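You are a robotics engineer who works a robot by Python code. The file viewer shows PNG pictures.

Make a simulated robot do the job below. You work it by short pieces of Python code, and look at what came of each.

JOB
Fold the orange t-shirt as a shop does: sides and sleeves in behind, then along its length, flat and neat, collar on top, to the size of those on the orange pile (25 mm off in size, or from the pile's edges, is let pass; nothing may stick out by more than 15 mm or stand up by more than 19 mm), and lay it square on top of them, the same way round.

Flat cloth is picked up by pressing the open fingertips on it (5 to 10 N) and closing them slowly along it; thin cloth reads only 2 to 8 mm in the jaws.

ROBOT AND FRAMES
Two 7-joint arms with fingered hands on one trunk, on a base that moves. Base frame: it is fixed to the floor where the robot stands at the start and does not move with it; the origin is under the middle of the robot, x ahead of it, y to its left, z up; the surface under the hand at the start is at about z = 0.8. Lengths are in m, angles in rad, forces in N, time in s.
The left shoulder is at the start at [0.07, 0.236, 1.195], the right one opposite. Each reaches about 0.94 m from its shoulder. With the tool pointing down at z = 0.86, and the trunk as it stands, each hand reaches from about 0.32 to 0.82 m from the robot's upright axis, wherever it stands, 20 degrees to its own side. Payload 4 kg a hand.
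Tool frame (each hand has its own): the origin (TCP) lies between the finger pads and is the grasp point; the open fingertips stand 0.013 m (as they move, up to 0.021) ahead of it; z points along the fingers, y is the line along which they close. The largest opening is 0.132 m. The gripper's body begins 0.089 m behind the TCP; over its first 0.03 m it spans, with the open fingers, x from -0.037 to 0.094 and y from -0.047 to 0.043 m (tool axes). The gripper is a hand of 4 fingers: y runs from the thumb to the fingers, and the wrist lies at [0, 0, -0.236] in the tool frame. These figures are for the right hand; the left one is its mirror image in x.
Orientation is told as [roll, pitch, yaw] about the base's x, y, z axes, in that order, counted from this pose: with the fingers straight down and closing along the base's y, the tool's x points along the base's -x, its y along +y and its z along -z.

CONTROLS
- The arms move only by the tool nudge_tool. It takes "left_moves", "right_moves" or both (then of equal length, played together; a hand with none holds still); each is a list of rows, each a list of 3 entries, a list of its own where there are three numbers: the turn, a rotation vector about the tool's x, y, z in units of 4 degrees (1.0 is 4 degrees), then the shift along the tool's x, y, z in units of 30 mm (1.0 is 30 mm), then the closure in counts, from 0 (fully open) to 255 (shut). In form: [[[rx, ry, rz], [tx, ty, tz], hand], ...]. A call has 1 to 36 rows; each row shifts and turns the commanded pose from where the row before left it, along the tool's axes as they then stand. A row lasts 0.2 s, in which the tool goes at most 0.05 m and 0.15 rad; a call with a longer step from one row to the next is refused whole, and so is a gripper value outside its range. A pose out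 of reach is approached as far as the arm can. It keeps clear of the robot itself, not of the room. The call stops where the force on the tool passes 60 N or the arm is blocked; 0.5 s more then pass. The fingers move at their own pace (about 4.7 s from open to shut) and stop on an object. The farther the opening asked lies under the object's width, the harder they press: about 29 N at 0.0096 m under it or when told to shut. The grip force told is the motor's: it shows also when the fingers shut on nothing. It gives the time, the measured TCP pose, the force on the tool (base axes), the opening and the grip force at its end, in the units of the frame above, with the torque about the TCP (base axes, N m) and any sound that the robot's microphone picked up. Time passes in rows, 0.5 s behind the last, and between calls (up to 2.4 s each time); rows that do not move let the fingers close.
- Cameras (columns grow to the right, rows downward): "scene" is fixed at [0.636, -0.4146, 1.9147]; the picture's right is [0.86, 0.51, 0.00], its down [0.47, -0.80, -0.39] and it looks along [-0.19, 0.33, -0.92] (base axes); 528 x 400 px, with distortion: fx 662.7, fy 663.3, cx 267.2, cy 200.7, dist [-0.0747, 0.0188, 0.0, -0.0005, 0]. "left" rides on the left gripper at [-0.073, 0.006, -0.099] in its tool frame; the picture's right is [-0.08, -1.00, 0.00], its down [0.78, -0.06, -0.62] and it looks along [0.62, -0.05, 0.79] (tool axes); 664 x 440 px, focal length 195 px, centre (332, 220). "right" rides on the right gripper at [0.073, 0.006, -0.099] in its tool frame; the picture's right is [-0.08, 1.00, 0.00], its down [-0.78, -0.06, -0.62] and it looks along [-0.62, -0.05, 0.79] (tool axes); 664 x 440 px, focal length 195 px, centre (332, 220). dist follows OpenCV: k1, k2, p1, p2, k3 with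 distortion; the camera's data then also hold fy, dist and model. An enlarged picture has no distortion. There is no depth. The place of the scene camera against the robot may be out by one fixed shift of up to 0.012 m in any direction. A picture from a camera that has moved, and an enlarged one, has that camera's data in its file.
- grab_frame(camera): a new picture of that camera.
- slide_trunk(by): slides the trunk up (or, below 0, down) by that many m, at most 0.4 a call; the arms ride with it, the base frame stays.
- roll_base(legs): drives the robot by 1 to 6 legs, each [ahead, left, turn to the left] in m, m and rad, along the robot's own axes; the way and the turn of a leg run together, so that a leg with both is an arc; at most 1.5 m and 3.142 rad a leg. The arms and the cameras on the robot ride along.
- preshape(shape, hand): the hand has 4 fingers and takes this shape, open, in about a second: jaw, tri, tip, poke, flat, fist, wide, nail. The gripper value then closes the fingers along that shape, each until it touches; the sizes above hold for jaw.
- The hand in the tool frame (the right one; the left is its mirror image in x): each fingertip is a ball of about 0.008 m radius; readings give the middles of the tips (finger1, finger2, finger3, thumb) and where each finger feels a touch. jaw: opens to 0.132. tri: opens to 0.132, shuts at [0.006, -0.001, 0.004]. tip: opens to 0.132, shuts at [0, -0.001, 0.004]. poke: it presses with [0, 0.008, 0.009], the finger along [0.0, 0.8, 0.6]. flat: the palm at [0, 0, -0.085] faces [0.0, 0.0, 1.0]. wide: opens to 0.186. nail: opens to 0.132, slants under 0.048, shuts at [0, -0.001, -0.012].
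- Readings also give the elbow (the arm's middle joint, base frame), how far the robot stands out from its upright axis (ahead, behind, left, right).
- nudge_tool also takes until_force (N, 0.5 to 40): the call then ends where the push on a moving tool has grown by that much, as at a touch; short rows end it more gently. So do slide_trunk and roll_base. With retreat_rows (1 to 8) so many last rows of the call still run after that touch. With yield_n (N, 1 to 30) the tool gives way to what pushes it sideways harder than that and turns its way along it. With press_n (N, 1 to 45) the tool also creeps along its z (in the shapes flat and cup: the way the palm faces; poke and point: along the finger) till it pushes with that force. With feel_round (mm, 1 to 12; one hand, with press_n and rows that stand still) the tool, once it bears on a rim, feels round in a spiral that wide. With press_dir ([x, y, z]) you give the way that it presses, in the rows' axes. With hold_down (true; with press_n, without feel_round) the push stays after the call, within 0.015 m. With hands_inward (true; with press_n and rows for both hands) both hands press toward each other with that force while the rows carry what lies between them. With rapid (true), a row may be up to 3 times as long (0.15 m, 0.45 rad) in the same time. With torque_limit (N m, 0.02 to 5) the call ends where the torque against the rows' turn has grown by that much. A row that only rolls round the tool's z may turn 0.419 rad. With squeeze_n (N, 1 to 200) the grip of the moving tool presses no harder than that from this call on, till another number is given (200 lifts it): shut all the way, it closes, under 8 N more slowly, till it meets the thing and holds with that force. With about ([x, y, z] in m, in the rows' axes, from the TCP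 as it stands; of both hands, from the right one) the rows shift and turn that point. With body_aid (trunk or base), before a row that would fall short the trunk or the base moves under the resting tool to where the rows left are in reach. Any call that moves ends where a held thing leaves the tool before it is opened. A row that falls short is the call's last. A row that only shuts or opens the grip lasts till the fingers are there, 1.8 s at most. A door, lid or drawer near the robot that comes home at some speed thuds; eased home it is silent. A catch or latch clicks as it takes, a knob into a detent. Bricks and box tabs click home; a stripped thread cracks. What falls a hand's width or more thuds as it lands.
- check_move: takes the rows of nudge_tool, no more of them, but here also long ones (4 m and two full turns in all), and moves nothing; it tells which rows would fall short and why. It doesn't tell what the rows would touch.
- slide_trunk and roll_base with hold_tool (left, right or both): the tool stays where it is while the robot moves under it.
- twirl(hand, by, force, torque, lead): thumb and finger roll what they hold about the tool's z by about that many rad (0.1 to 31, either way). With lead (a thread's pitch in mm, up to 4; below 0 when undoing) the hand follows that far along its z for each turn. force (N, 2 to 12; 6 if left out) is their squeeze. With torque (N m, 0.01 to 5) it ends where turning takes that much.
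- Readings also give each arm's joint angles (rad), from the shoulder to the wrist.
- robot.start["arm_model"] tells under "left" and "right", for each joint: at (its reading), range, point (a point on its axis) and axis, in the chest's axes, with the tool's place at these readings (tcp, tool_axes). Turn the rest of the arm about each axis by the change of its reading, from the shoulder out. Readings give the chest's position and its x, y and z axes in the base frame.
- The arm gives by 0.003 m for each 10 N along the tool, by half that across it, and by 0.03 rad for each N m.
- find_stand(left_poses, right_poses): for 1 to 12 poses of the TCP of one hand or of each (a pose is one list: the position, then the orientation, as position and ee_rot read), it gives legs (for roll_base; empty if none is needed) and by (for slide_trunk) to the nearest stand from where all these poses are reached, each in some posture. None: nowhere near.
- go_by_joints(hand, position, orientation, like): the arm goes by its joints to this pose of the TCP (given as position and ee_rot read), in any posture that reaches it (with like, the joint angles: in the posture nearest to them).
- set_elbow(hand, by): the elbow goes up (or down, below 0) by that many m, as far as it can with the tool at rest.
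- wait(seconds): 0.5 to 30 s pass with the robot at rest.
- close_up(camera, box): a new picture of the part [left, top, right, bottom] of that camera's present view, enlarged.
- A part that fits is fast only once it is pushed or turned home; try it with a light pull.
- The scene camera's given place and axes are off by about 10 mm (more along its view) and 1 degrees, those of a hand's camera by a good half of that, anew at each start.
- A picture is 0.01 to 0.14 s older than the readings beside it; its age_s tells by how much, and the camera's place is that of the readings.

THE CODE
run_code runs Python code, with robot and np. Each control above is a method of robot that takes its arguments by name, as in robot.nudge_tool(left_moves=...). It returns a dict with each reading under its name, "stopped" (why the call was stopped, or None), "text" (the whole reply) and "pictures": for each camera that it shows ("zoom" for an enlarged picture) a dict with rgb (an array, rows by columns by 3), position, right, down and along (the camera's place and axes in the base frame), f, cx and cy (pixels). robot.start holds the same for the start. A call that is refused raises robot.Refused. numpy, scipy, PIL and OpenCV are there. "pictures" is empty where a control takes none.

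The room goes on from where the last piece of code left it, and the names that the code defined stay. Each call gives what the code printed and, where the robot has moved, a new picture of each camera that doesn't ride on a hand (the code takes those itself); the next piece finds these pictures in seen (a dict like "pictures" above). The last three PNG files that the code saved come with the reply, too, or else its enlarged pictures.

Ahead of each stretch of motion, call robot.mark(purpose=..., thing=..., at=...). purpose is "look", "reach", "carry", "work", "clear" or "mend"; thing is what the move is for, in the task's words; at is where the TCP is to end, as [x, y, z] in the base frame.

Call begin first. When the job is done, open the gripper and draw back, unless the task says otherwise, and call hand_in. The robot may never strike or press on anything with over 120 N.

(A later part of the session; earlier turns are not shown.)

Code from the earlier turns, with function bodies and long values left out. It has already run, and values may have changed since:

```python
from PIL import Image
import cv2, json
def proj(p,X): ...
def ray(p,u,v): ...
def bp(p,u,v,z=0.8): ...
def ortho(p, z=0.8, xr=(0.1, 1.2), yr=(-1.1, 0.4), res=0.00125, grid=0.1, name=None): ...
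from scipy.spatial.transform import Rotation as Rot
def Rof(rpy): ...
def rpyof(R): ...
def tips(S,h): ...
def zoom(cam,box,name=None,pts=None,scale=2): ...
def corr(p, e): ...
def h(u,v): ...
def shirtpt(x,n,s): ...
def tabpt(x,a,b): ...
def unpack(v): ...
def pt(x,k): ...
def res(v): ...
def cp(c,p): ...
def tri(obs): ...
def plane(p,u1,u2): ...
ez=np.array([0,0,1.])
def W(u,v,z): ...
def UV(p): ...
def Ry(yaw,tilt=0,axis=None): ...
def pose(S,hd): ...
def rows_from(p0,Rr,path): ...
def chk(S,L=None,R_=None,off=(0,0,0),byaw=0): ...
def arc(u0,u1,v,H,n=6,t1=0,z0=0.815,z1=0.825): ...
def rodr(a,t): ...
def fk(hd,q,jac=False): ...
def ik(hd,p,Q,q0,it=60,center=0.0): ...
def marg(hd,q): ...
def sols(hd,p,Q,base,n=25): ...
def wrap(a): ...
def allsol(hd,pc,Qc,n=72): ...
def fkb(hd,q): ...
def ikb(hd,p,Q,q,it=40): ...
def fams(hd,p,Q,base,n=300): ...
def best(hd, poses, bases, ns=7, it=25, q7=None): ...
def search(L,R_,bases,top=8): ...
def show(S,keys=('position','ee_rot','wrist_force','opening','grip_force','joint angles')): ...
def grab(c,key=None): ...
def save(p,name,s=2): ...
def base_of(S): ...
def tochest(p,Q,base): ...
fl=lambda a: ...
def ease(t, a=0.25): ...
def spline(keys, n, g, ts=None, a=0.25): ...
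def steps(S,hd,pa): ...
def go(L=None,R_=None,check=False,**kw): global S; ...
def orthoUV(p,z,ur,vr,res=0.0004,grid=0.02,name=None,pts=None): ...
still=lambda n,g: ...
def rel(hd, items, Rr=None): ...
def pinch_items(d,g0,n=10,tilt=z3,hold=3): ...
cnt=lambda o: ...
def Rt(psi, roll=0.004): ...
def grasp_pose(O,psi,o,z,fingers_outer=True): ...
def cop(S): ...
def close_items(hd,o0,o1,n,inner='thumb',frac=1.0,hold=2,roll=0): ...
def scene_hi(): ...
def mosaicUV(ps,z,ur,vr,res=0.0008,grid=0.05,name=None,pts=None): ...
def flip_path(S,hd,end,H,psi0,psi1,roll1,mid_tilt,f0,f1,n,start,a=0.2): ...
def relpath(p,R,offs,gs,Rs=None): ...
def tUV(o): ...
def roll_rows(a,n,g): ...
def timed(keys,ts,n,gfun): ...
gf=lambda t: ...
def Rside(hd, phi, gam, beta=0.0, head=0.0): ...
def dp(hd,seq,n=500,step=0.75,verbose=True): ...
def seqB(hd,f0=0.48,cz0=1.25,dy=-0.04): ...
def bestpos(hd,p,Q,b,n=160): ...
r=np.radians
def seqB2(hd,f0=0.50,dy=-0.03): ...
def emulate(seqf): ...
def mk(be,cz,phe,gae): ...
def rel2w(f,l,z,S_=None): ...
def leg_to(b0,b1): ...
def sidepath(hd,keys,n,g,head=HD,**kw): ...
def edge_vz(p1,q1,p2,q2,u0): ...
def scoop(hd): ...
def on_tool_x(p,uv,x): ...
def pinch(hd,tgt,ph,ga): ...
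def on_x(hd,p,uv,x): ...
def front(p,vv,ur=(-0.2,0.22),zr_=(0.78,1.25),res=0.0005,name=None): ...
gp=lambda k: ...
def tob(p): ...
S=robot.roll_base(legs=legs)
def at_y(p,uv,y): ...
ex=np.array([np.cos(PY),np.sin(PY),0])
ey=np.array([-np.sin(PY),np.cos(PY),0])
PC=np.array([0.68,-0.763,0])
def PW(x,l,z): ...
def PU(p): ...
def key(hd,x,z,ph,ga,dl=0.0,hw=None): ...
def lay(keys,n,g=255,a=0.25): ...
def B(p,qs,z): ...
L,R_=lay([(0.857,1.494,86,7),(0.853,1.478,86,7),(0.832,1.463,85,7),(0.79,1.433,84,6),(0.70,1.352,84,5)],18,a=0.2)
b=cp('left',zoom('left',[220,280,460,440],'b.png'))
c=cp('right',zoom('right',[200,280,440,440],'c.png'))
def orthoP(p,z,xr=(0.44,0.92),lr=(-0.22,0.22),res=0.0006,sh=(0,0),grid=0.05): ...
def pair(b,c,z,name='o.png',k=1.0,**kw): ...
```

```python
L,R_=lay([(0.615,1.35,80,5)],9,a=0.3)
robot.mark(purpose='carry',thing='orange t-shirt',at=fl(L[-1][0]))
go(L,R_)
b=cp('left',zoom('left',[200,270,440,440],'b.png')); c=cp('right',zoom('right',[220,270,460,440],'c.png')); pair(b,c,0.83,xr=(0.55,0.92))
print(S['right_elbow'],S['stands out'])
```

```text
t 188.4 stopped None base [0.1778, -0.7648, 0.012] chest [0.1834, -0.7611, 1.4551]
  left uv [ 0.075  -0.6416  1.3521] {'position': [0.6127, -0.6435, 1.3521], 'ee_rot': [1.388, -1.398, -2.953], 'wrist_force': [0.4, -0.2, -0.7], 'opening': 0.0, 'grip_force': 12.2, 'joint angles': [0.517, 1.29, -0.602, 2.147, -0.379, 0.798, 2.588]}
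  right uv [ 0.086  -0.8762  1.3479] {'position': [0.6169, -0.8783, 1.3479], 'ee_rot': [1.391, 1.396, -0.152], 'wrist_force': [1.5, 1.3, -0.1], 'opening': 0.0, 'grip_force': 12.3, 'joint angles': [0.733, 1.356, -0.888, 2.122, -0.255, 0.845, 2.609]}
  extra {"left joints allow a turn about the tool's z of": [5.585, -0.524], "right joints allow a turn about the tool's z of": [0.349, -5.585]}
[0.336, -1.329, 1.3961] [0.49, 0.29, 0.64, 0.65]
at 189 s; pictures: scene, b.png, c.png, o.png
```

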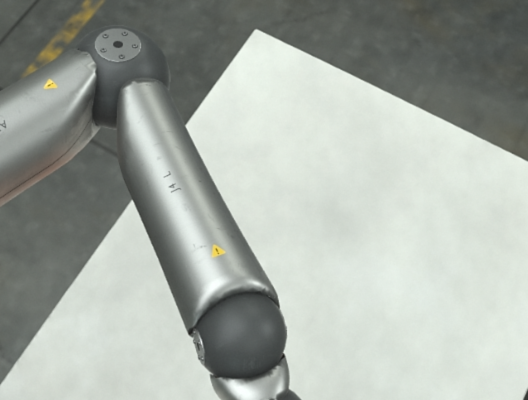

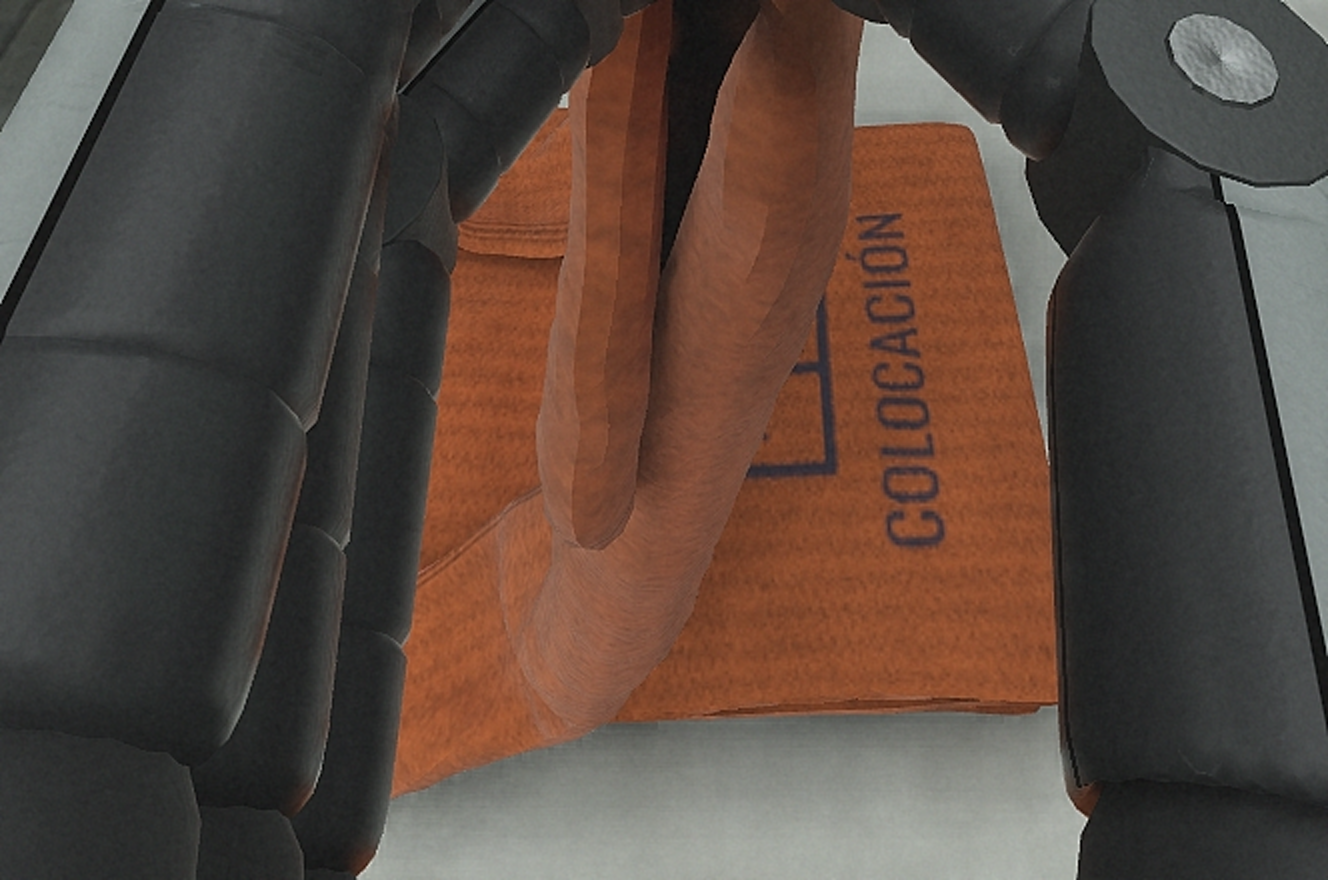

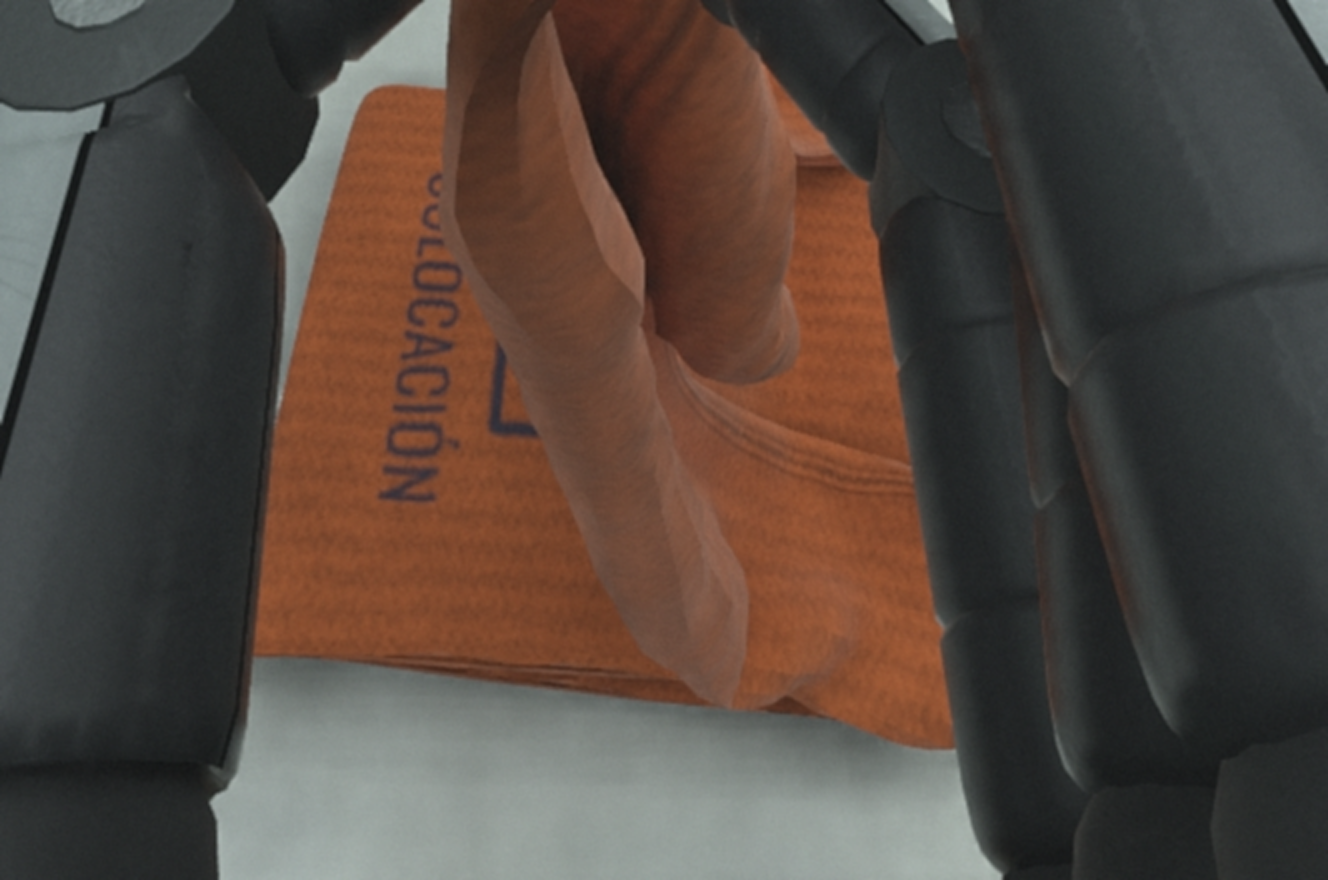

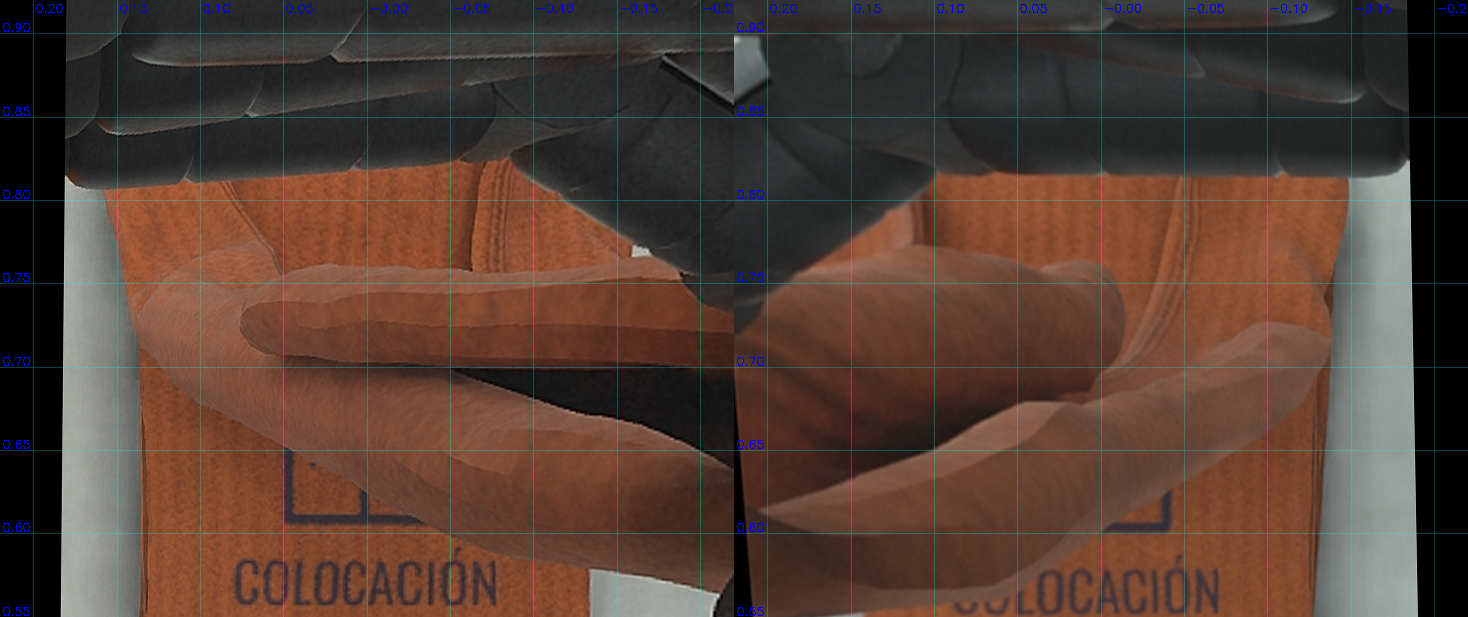

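```python
L,R_=lay([(0.615,1.38,70,5)],6,a=0.3)
robot.mark(purpose='mend',thing='hem of the orange t-shirt',at=fl(L[-1][0]))
go(L,R_)
b=cp('left',zoom('left',[220,270,460,440],'b.png')); c=cp('right',zoom('right',[200,270,440,440],'c.png')); pair(b,c,0.83,xr=(0.55,0.92))
```

```text
t 190.8 stopped None base [0.1778, -0.7648, 0.012] chest [0.1834, -0.7611, 1.4551]
  left uv [ 0.0757 -0.6406  1.3823] {'position': [0.6134, -0.6425, 1.3823], 'ee_rot': [1.454, -1.222, -3.032], 'wrist_force': [0.1, -0.2, -0.9], 'opening': 0.0, 'grip_force': 11.8, 'joint angles': [0.574, 1.3, -0.571, 2.159, -0.391, 0.805, 2.494]}
  right uv [ 0.0862 -0.8765  1.3782] {'position': [0.6171, -0.8786, 1.3782], 'ee_rot': [1.461, 1.213, -0.079], 'wrist_force': [1.4, 1.4, -0.5], 'opening': 0.0, 'grip_force': 11.8, 'joint angles': [0.775, 1.374, -0.848, 2.145, -0.257, 0.841, 2.508]}
  extra {"left joints allow a turn about the tool's z of": [5.411, -0.524], "right joints allow a turn about the tool's z of": [0.524, -5.411]}
at 191 s; pictures: scene, b.png, c.png, o.png
```

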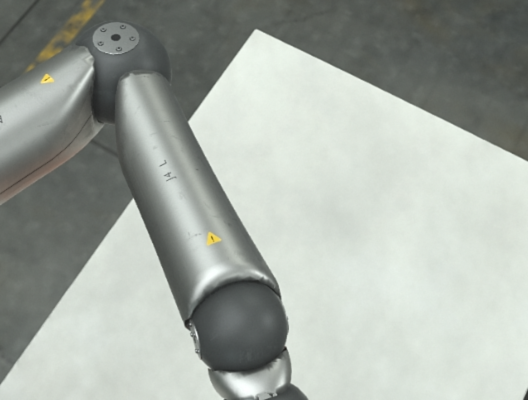

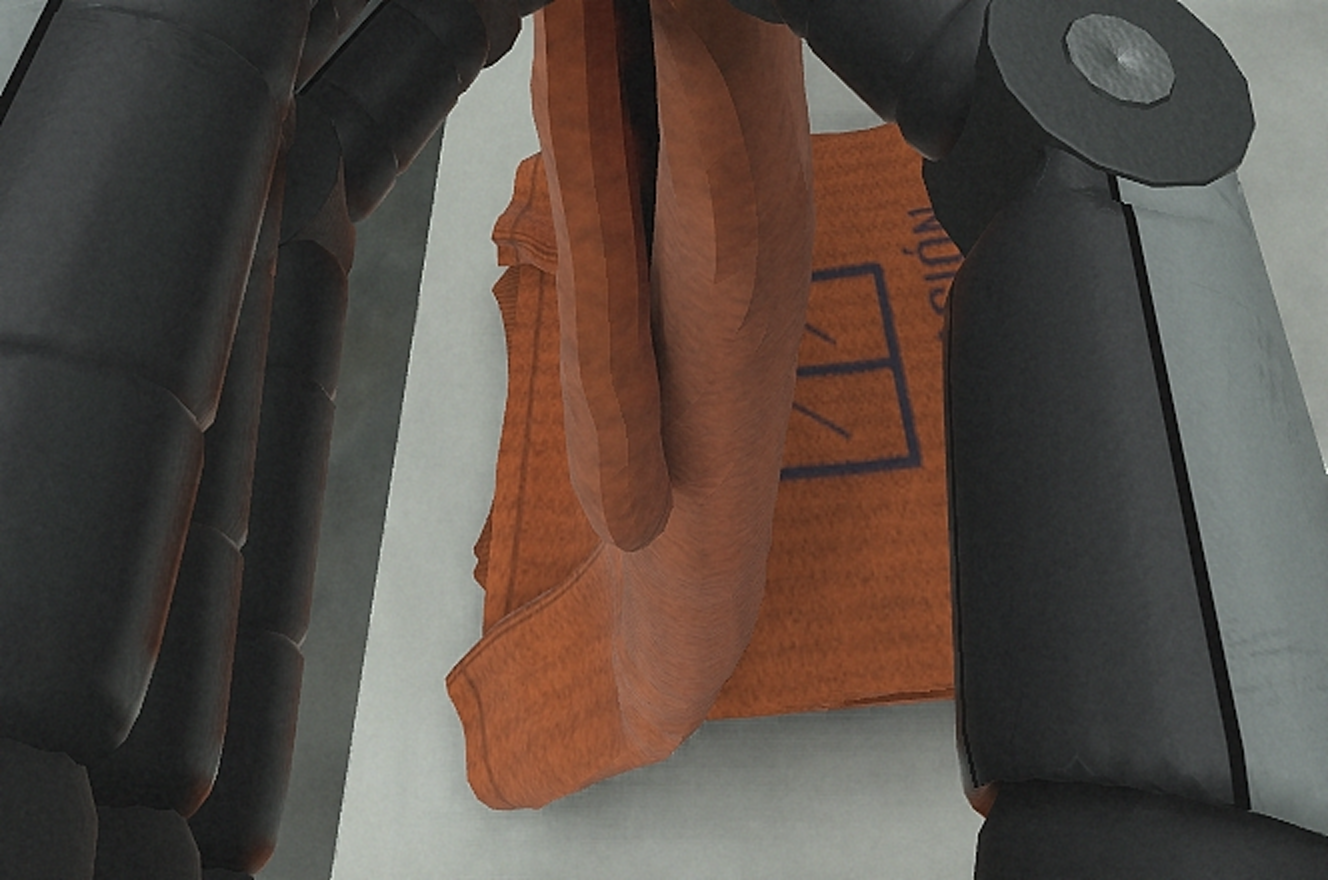

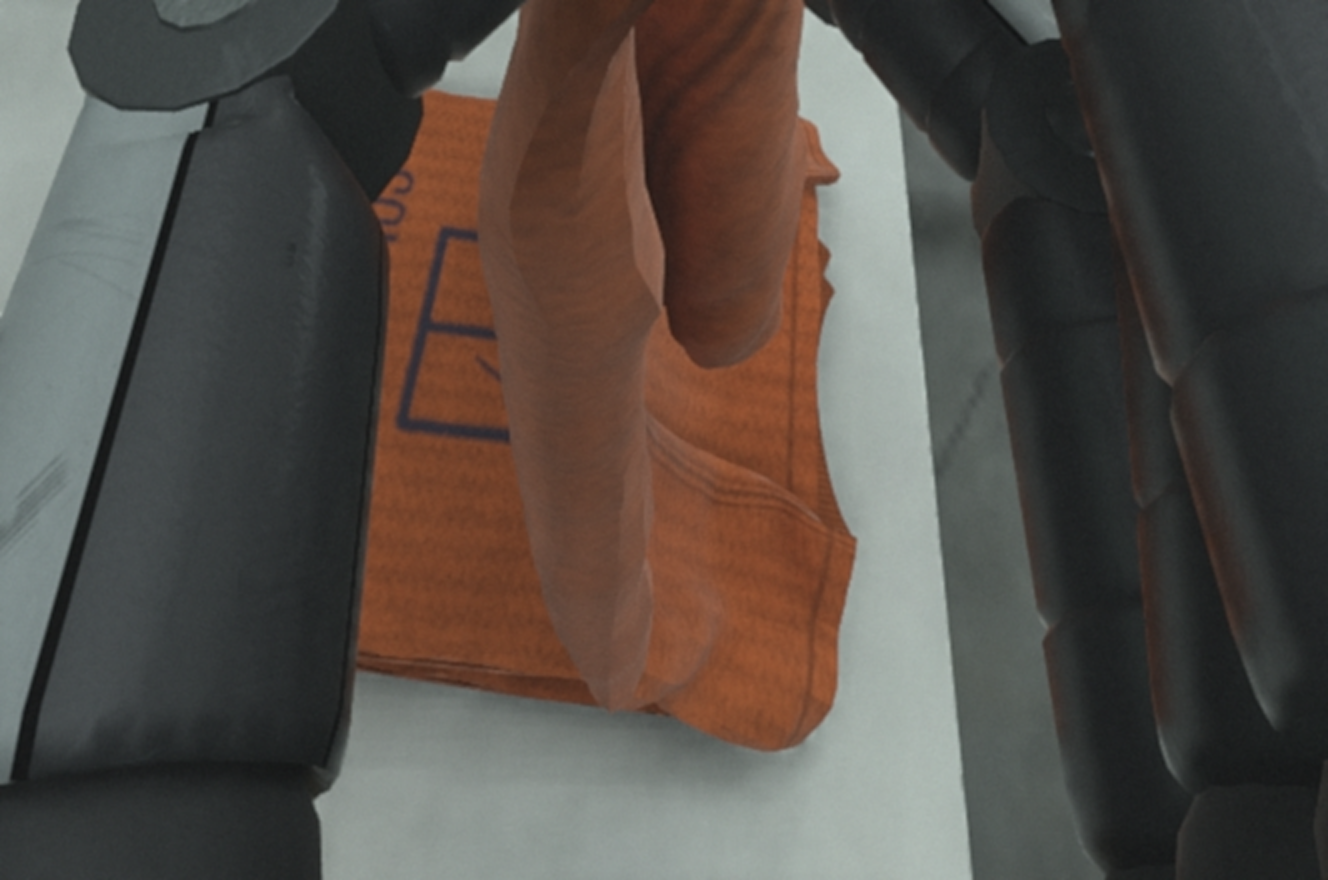

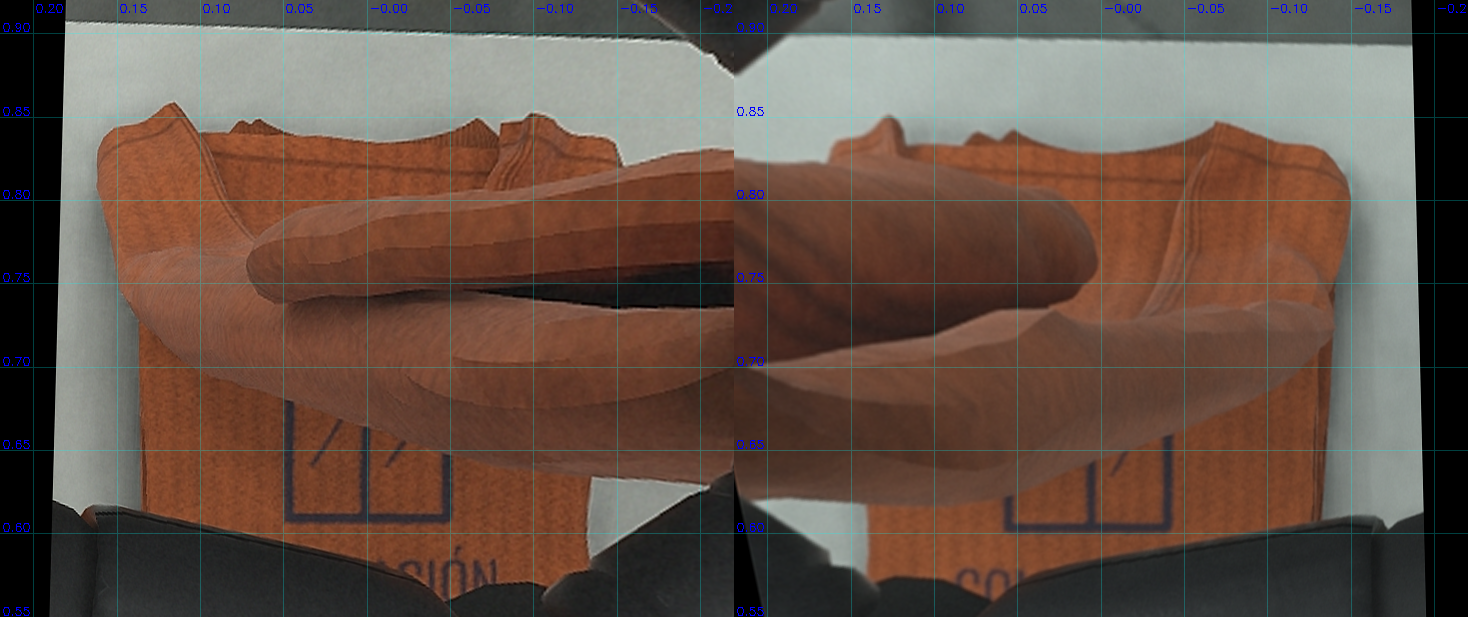

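```python
L,R_=lay([(0.585,1.368,72,5,-0.002),(0.552,1.33,74,5,-0.003)],7,a=0.3)
go(L,R_,check=True)
robot.mark(purpose='work',thing='orange t-shirt, fold along its length',at=fl(L[-1][0]-ez*0.11))
go(L,R_)
b0_=cp('left',zoom('left',[220,270,460,440])); c0_=cp('right',zoom('right',[200,270,440,440]))
print(S['right_elbow'],S['stands out'])
S=robot.slide_trunk(by=-0.11); show(S)
b=cp('left',zoom('left',[200,250,480,440],'b.png')); c=cp('right',zoom('right',[180,250,460,440],'c.png')); pair(b,c,0.835)
```

```text
[(np.float64(0.017), np.float64(0.017)), (np.float64(0.017), np.float64(0.022))]
every row is in reach
t 193.2 stopped None base [0.1778, -0.7648, 0.012] chest [0.1827, -0.7614, 1.4552]
  left uv [ 0.0114 -0.6461  1.3314] {'position': [0.549, -0.6462, 1.3314], 'ee_rot': [1.44, -1.287, -3.021], 'wrist_force': [0.1, -0.1, -0.7], 'opening': 0.0, 'grip_force': 12.1, 'joint angles': [0.318, 1.487, -0.618, 2.314, -0.154, 0.778, 2.449]}
  right uv [ 0.0231 -0.8824  1.3281] {'position': [0.5538, -0.8827, 1.3281], 'ee_rot': [1.435, 1.291, -0.101], 'wrist_force': [1.4, 1.3, 0.0], 'opening': 0.0, 'grip_force': 12.8, 'joint angles': [0.599, 1.532, -0.934, 2.288, -0.094, 0.827, 2.456]}
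  extra {"left joints allow a turn about the tool's z of": [5.411, -0.524], "right joints allow a turn about the tool's z of": [0.524, -5.411]}
[0.293, -1.3422, 1.4338] [0.43, 0.29, 0.65, 0.65]
t 195.9 stopped None base [0.1778, -0.7648, 0.012] chest [0.1821, -0.7613, 1.3451]
  left uv [ 0.0116 -0.6459  1.2221] {'position': [0.5492, -0.646, 1.2221], 'ee_rot': [1.438, -1.284, -3.021], 'wrist_force': [0.1, 0.0, -0.6], 'opening': 0.0, 'grip_force': 12.3, 'joint angles': [0.356, 1.489, -0.656, 2.313, -0.148, 0.78, 2.45]}
  right uv [ 0.023  -0.8816  1.2184] {'position': [0.5538, -0.8819, 1.2184], 'ee_rot': [1.433, 1.29, -0.103], 'wrist_force': [1.1, 1.4, 0.0], 'opening': 0.0, 'grip_force': 12.0, 'joint angles': [0.698, 1.532, -1.035, 2.286, -0.093, 0.826, 2.457]}
at 198 s; pictures: scene, b.png, c.png, o.png
```

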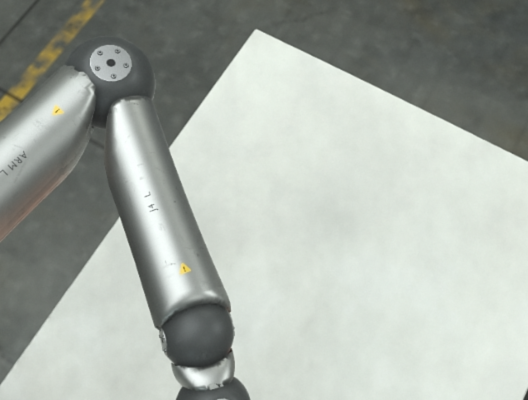

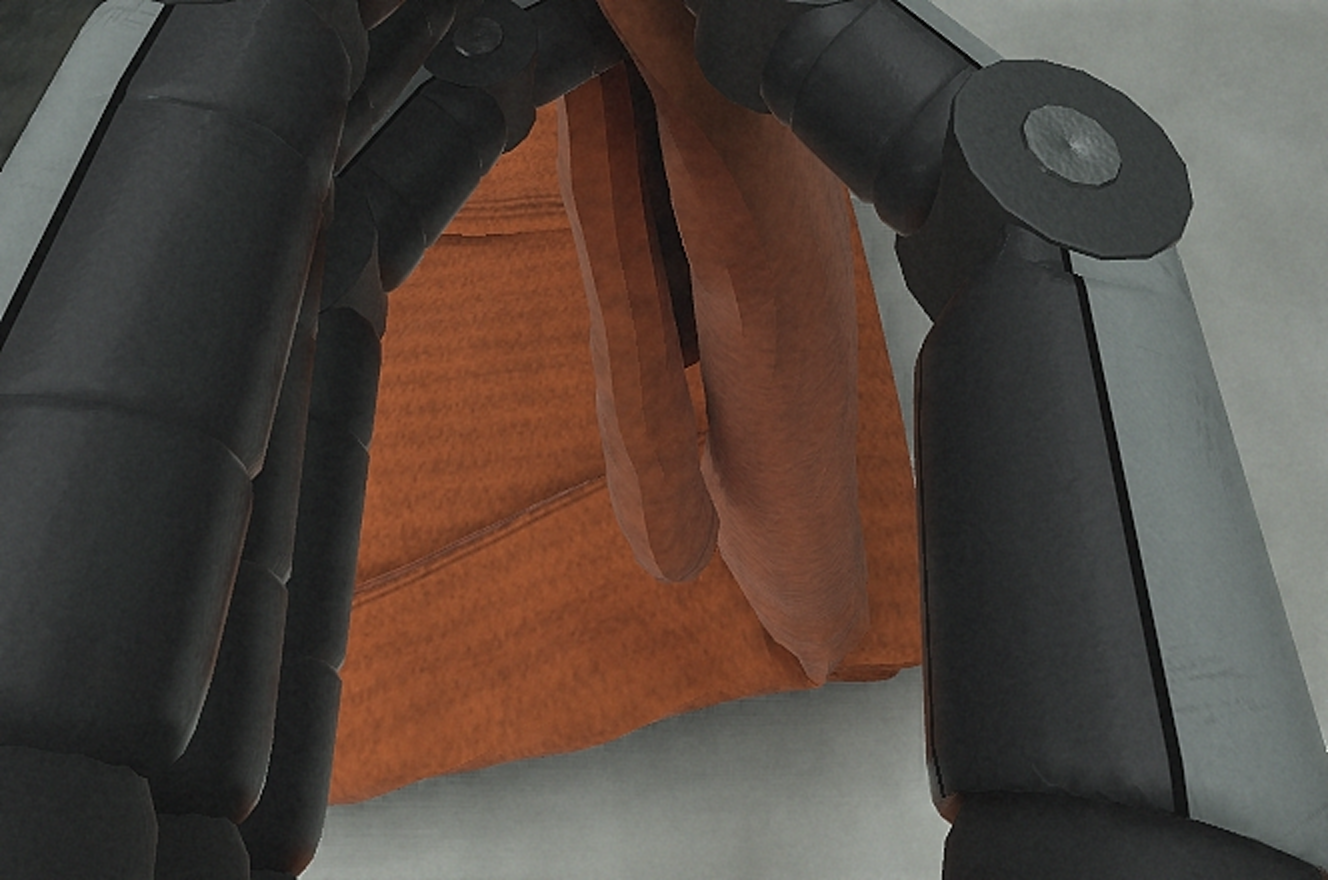

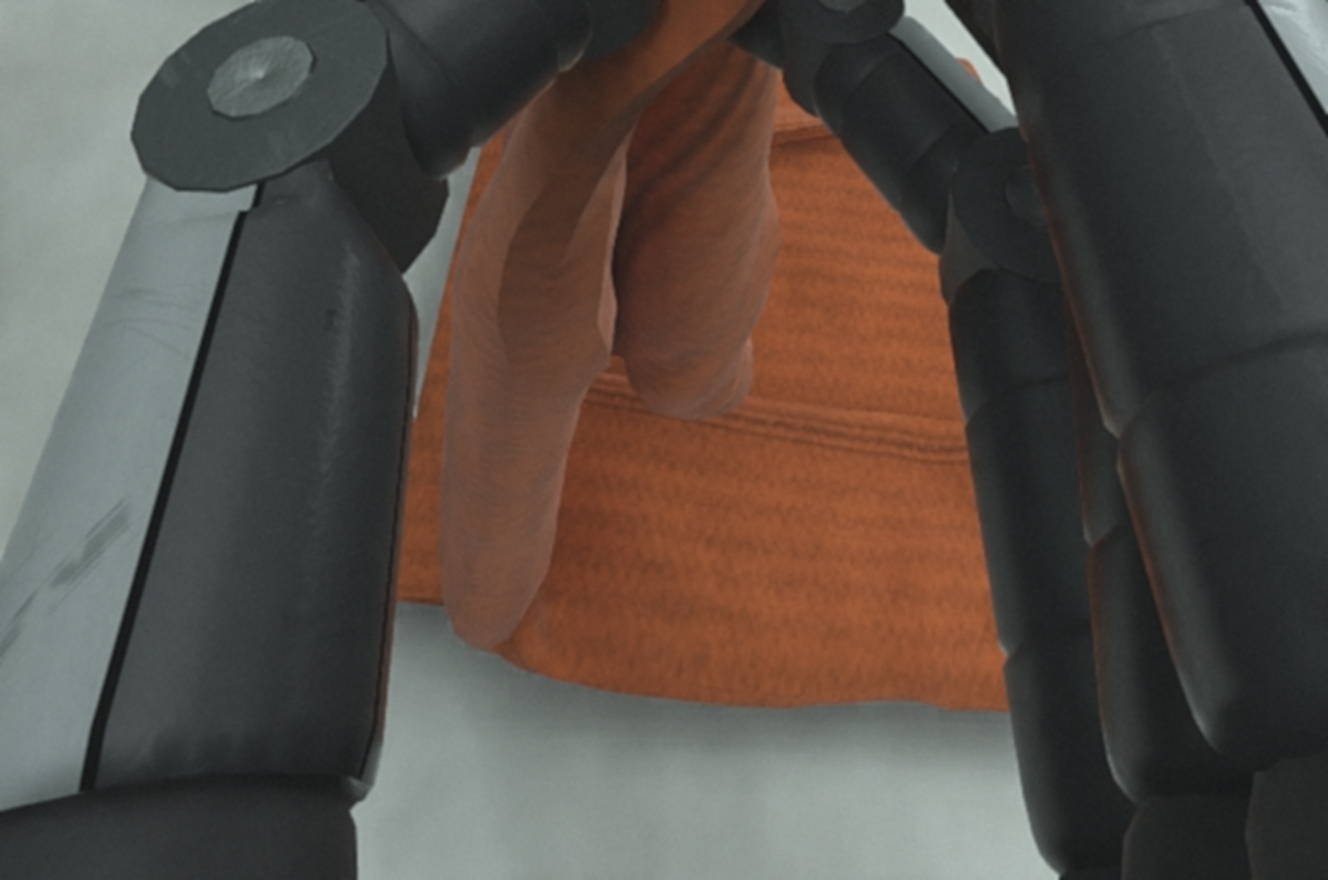

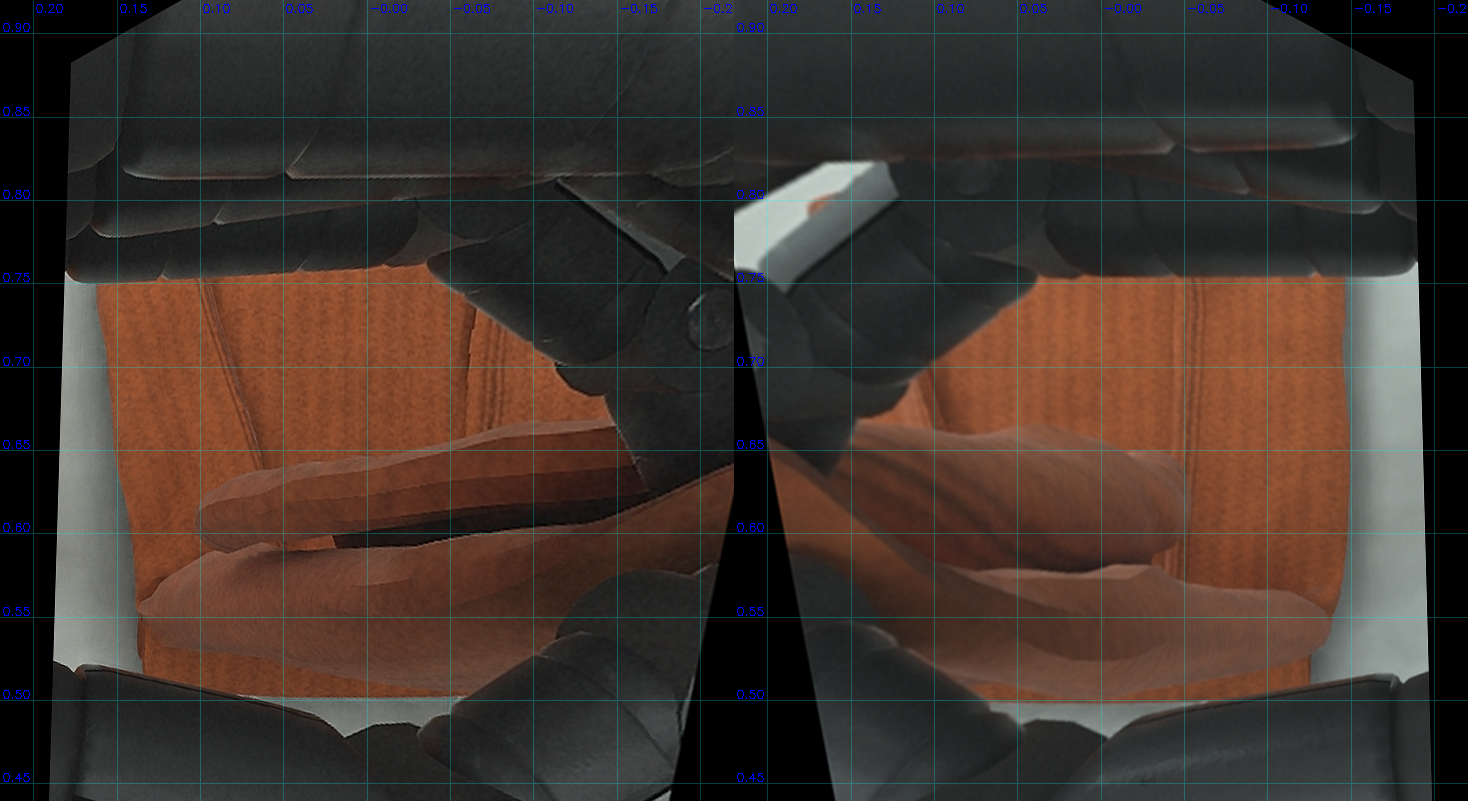

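```python
show(S)
def key2(hd,x,z,ph,ga,dl=0.0,sk=0.0):
    # sk: the left hand is this much nearer to the hem along the cloth than the right
    s=1 if hd=='left' else -1; p,Q=key(hd,x,z,ph,ga,dl)
    top=-np.cos(r(ph))*ex+np.sin(r(ph))*ez; nrm=np.sin(r(ph))*ex+np.cos(r(ph))*ez
    return (p-top*s*sk/2, Rot.from_rotvec(-nrm*sk/0.236).as_matrix()@Q)
park=[(0.485,1.14,80,5,0.0,0.0),(0.43,1.055,88,5,0.006,0.004),(0.425,1.005,100,6,0.011,0.010),(0.47,0.948,126,11,0.018,0.018),(0.525,0.903,154,22,0.025,0.026),(0.56,0.884,170,32,0.028,0.030)]
def lay2(keys,n,g=255,a=0.25,ts=None): return [spline([pose(S,hd)]+[key2(hd,*k) for k in keys],n,g,a=a,ts=ts) for hd in('left','right')]
L,R_=lay2(park,26,a=0.15,ts=np.array([0,0.17,0.36,0.48,0.66,0.86,1.0]))
go(L,R_,check=True)
print(PU(L[-1][0]),PU(R_[-1][0])); print(np.round(L[-1][1],2)); print(np.round(R_[-1][1],2))
print({k:[np.round(j['range'],2) for j in v['joints']] if 'joints' in v else list(v.keys()) for k,v in robot.start['arm_model'].items() if k in('left','right')})
```

```text
t 195.9 stopped None base [0.1778, -0.7648, 0.012] chest [0.1821, -0.7613, 1.3451]
  left uv [ 0.0116 -0.6459  1.2221] {'position': [0.5492, -0.646, 1.2221], 'ee_rot': [1.438, -1.284, -3.021], 'wrist_force': [0.1, 0.0, -0.6], 'opening': 0.0, 'grip_force': 12.3, 'joint angles': [0.356, 1.489, -0.656, 2.313, -0.148, 0.78, 2.45]}
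  right uv [ 0.023  -0.8816  1.2184] {'position': [0.5538, -0.8819, 1.2184], 'ee_rot': [1.433, 1.29, -0.103], 'wrist_force': [1.1, 1.4, 0.0], 'opening': 0.0, 'grip_force': 12.0, 'joint angles': [0.698, 1.532, -1.035, 2.286, -0.093, 0.826, 2.457]}
[(np.float64(0.027), np.float64(0.123)), (np.float64(0.028), np.float64(0.116))]
left hand would fall short: row 25 (row 25: joint 5, 7 at its end (1 is at the shoulder); short by 0.003 m and 0.035 rad; another posture of the arm reaches the last pose; with body_aid the robot looks for a place from which the rows are in reach)
right hand would fall short: row 24, 25 (row 24: joint 5, 7 at its end (1 is at the shoulder); short by 0.007 m and 0.052 rad; another posture of the arm reaches the last pose; with body_aid the robot looks for a place from which the rows are in reach)
[0.5472 0.1495 0.8817] [ 0.5728 -0.0865  0.8863]
[[-0.98  0.1   0.17]
 [-0.09  0.52 -0.85]
 [-0.17 -0.85 -0.5 ]]
[[ 0.97  0.25 -0.07]
 [ 0.19 -0.51  0.84]
 [ 0.17 -0.82 -0.54]]
{'left': ['at', 'range', 'point', 'axis', 'slides', 'tcp', 'tool_axes'], 'right': ['at', 'range', 'point', 'axis', 'slides', 'tcp', 'tool_axes']}
at 201 s; pictures: scene
```

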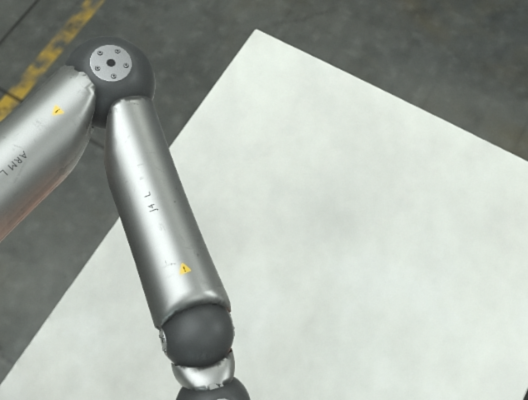

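```python
print(np.round(robot.start['arm_model']['left']['range'],2))
for ph,ga in[(160,32),(165,36),(170,40),(170,45),(175,50)]:
    pk=park[:3]+[(0.47,0.948,122,12,0.018,0.018),(0.525,0.903,ph-16,ga-10,0.025,0.026),(0.56,0.884,ph,ga,0.028,0.030)]
    L,R_=lay2(pk,26,a=0.15,ts=np.array([0,0.17,0.36,0.48,0.66,0.86,1.0])); print(ph,ga); go(L,R_,check=True)
```

```text
[[-1.15  2.97]
 [-0.4   2.57]
 [-2.57  2.57]
 [ 0.03  2.51]
 [-1.47  1.47]
 [-2.01  2.01]
 [-3.    3.  ]]
160 32
[(np.float64(0.027), np.float64(0.114)), (np.float64(0.028), np.float64(0.101))]
every row is in reach
165 36
[(np.float64(0.027), np.float64(0.124)), (np.float64(0.028), np.float64(0.116))]
right hand would fall short: row 24, 25 (row 24: joint 5, 7 at its end (1 is at the shoulder); short by 0.004 m and 0.035 rad; another posture of the arm reaches the last pose; with body_aid the robot looks for a place from which the rows are in reach)
170 40
[(np.float64(0.027), np.float64(0.151)), (np.float64(0.028), np.float64(0.139))]
left hand would fall short: row 23, 24, 25 (row 23: joint 5, 7 at its end (1 is at the shoulder); short by 0.004 m and 0.035 rad; another posture of the arm reaches the last pose; with body_aid the robot looks for a place from which the rows are in reach)
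right hand would fall short: row 23, 24, 25 (row 23: joint 5, 7 at its end (1 is at the shoulder); short by 0.012 m and 0.105 rad; another posture of the arm reaches the last pose; with body_aid the robot looks for a place from which the rows are in reach)
170 45
[(np.float64(0.027), np.float64(0.161)), (np.float64(0.028), np.float64(0.149))]
left hand would fall short: row 23, 24, 25, 26 (row 23: joint 5, 7 at its end (1 is at the shoulder); short by 0.01 m and 0.105 rad; another posture of the arm reaches the last pose; with body_aid the robot looks for a place from which the rows are in reach)
right hand would fall short: row 22, 23, 24, 25, 26 (row 22: joint 5, 7 at its end (1 is at the shoulder); short by 0.011 m and 0.087 rad; another posture of the arm reaches the last pose; with body_aid the robot looks for a place from which the rows are in reach)
175 50
[(np.float64(0.027), np.float64(0.19)), (np.float64(0.028), np.float64(0.174))]
left hand would fall short: row 22, 23, 24, 25, 26 (row 22: joint 5, 7 at its end (1 is at the shoulder); short by 0.013 m and 0.157 rad; another posture of the arm reaches the last pose; with body_aid the robot looks for a place from which the rows are in reach)
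right hand would fall short: row 21, 22, 23, 24, 25, 26 (row 21: joint 5, 7 at its end (1 is at the shoulder); short by 0.009 m and 0.105 rad; another posture of the arm reaches the last pose; with body_aid the robot looks for a place from which the rows are in reach)
at 201 s; pictures: scene
```

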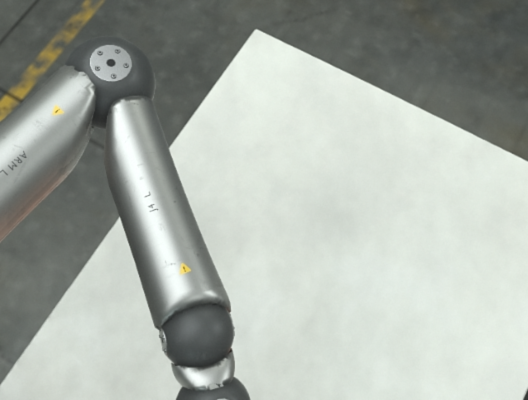

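```python
L,R_=lay2(park[:3],12,a=0.25)
go(L,R_,check=True)
robot.mark(purpose='mend',thing='orange t-shirt, top half rested behind its rolled-out side flap',at=fl(L[-1][0]))
go(L,R_)
pl=grab('left','m_l'); pr=grab('right','m_r'); save(pl,'l.png'); save(pr,'r.png'); pair(pl,pr,0.82,k=0.5,xr=(0.3,0.8)); print(S['right_elbow'],S['stands out'])
```

```text
[(np.float64(0.03), np.float64(0.095)), (np.float64(0.029), np.float64(0.105))]
every row is in reach
t 204.1 stopped None base [0.1778, -0.7648, 0.012] chest [0.1815, -0.7613, 1.3452]
  left uv [-0.115  -0.6374  1.0019] {'position': [0.4229, -0.6338, 1.0019], 'ee_rot': [-1.463, -1.394, -0.075], 'wrist_force': [-0.1, -0.2, -0.3], 'opening': 0.0, 'grip_force': 12.0, 'joint angles': [-0.03, 1.384, -1.011, 2.126, -0.134, 0.826, 2.166]}
  right uv [-0.105  -0.8735  1.008 ] {'position': [0.4261, -0.8701, 1.008], 'ee_rot': [-1.058, 1.375, -2.623], 'wrist_force': [1.5, 1.1, -0.2], 'opening': 0.0, 'grip_force': 12.2, 'joint angles': [0.319, 1.422, -1.347, 2.201, -0.112, 0.714, 2.204]}
  extra {"left joints allow a turn about the tool's z of": [5.236, -0.873], "right joints allow a turn about the tool's z of": [0.698, -5.236]}
[0.2881, -1.3351, 1.2699] [0.3, 0.29, 0.65, 0.65]
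at 204 s; pictures: scene, l.png, r.png, o.png
```

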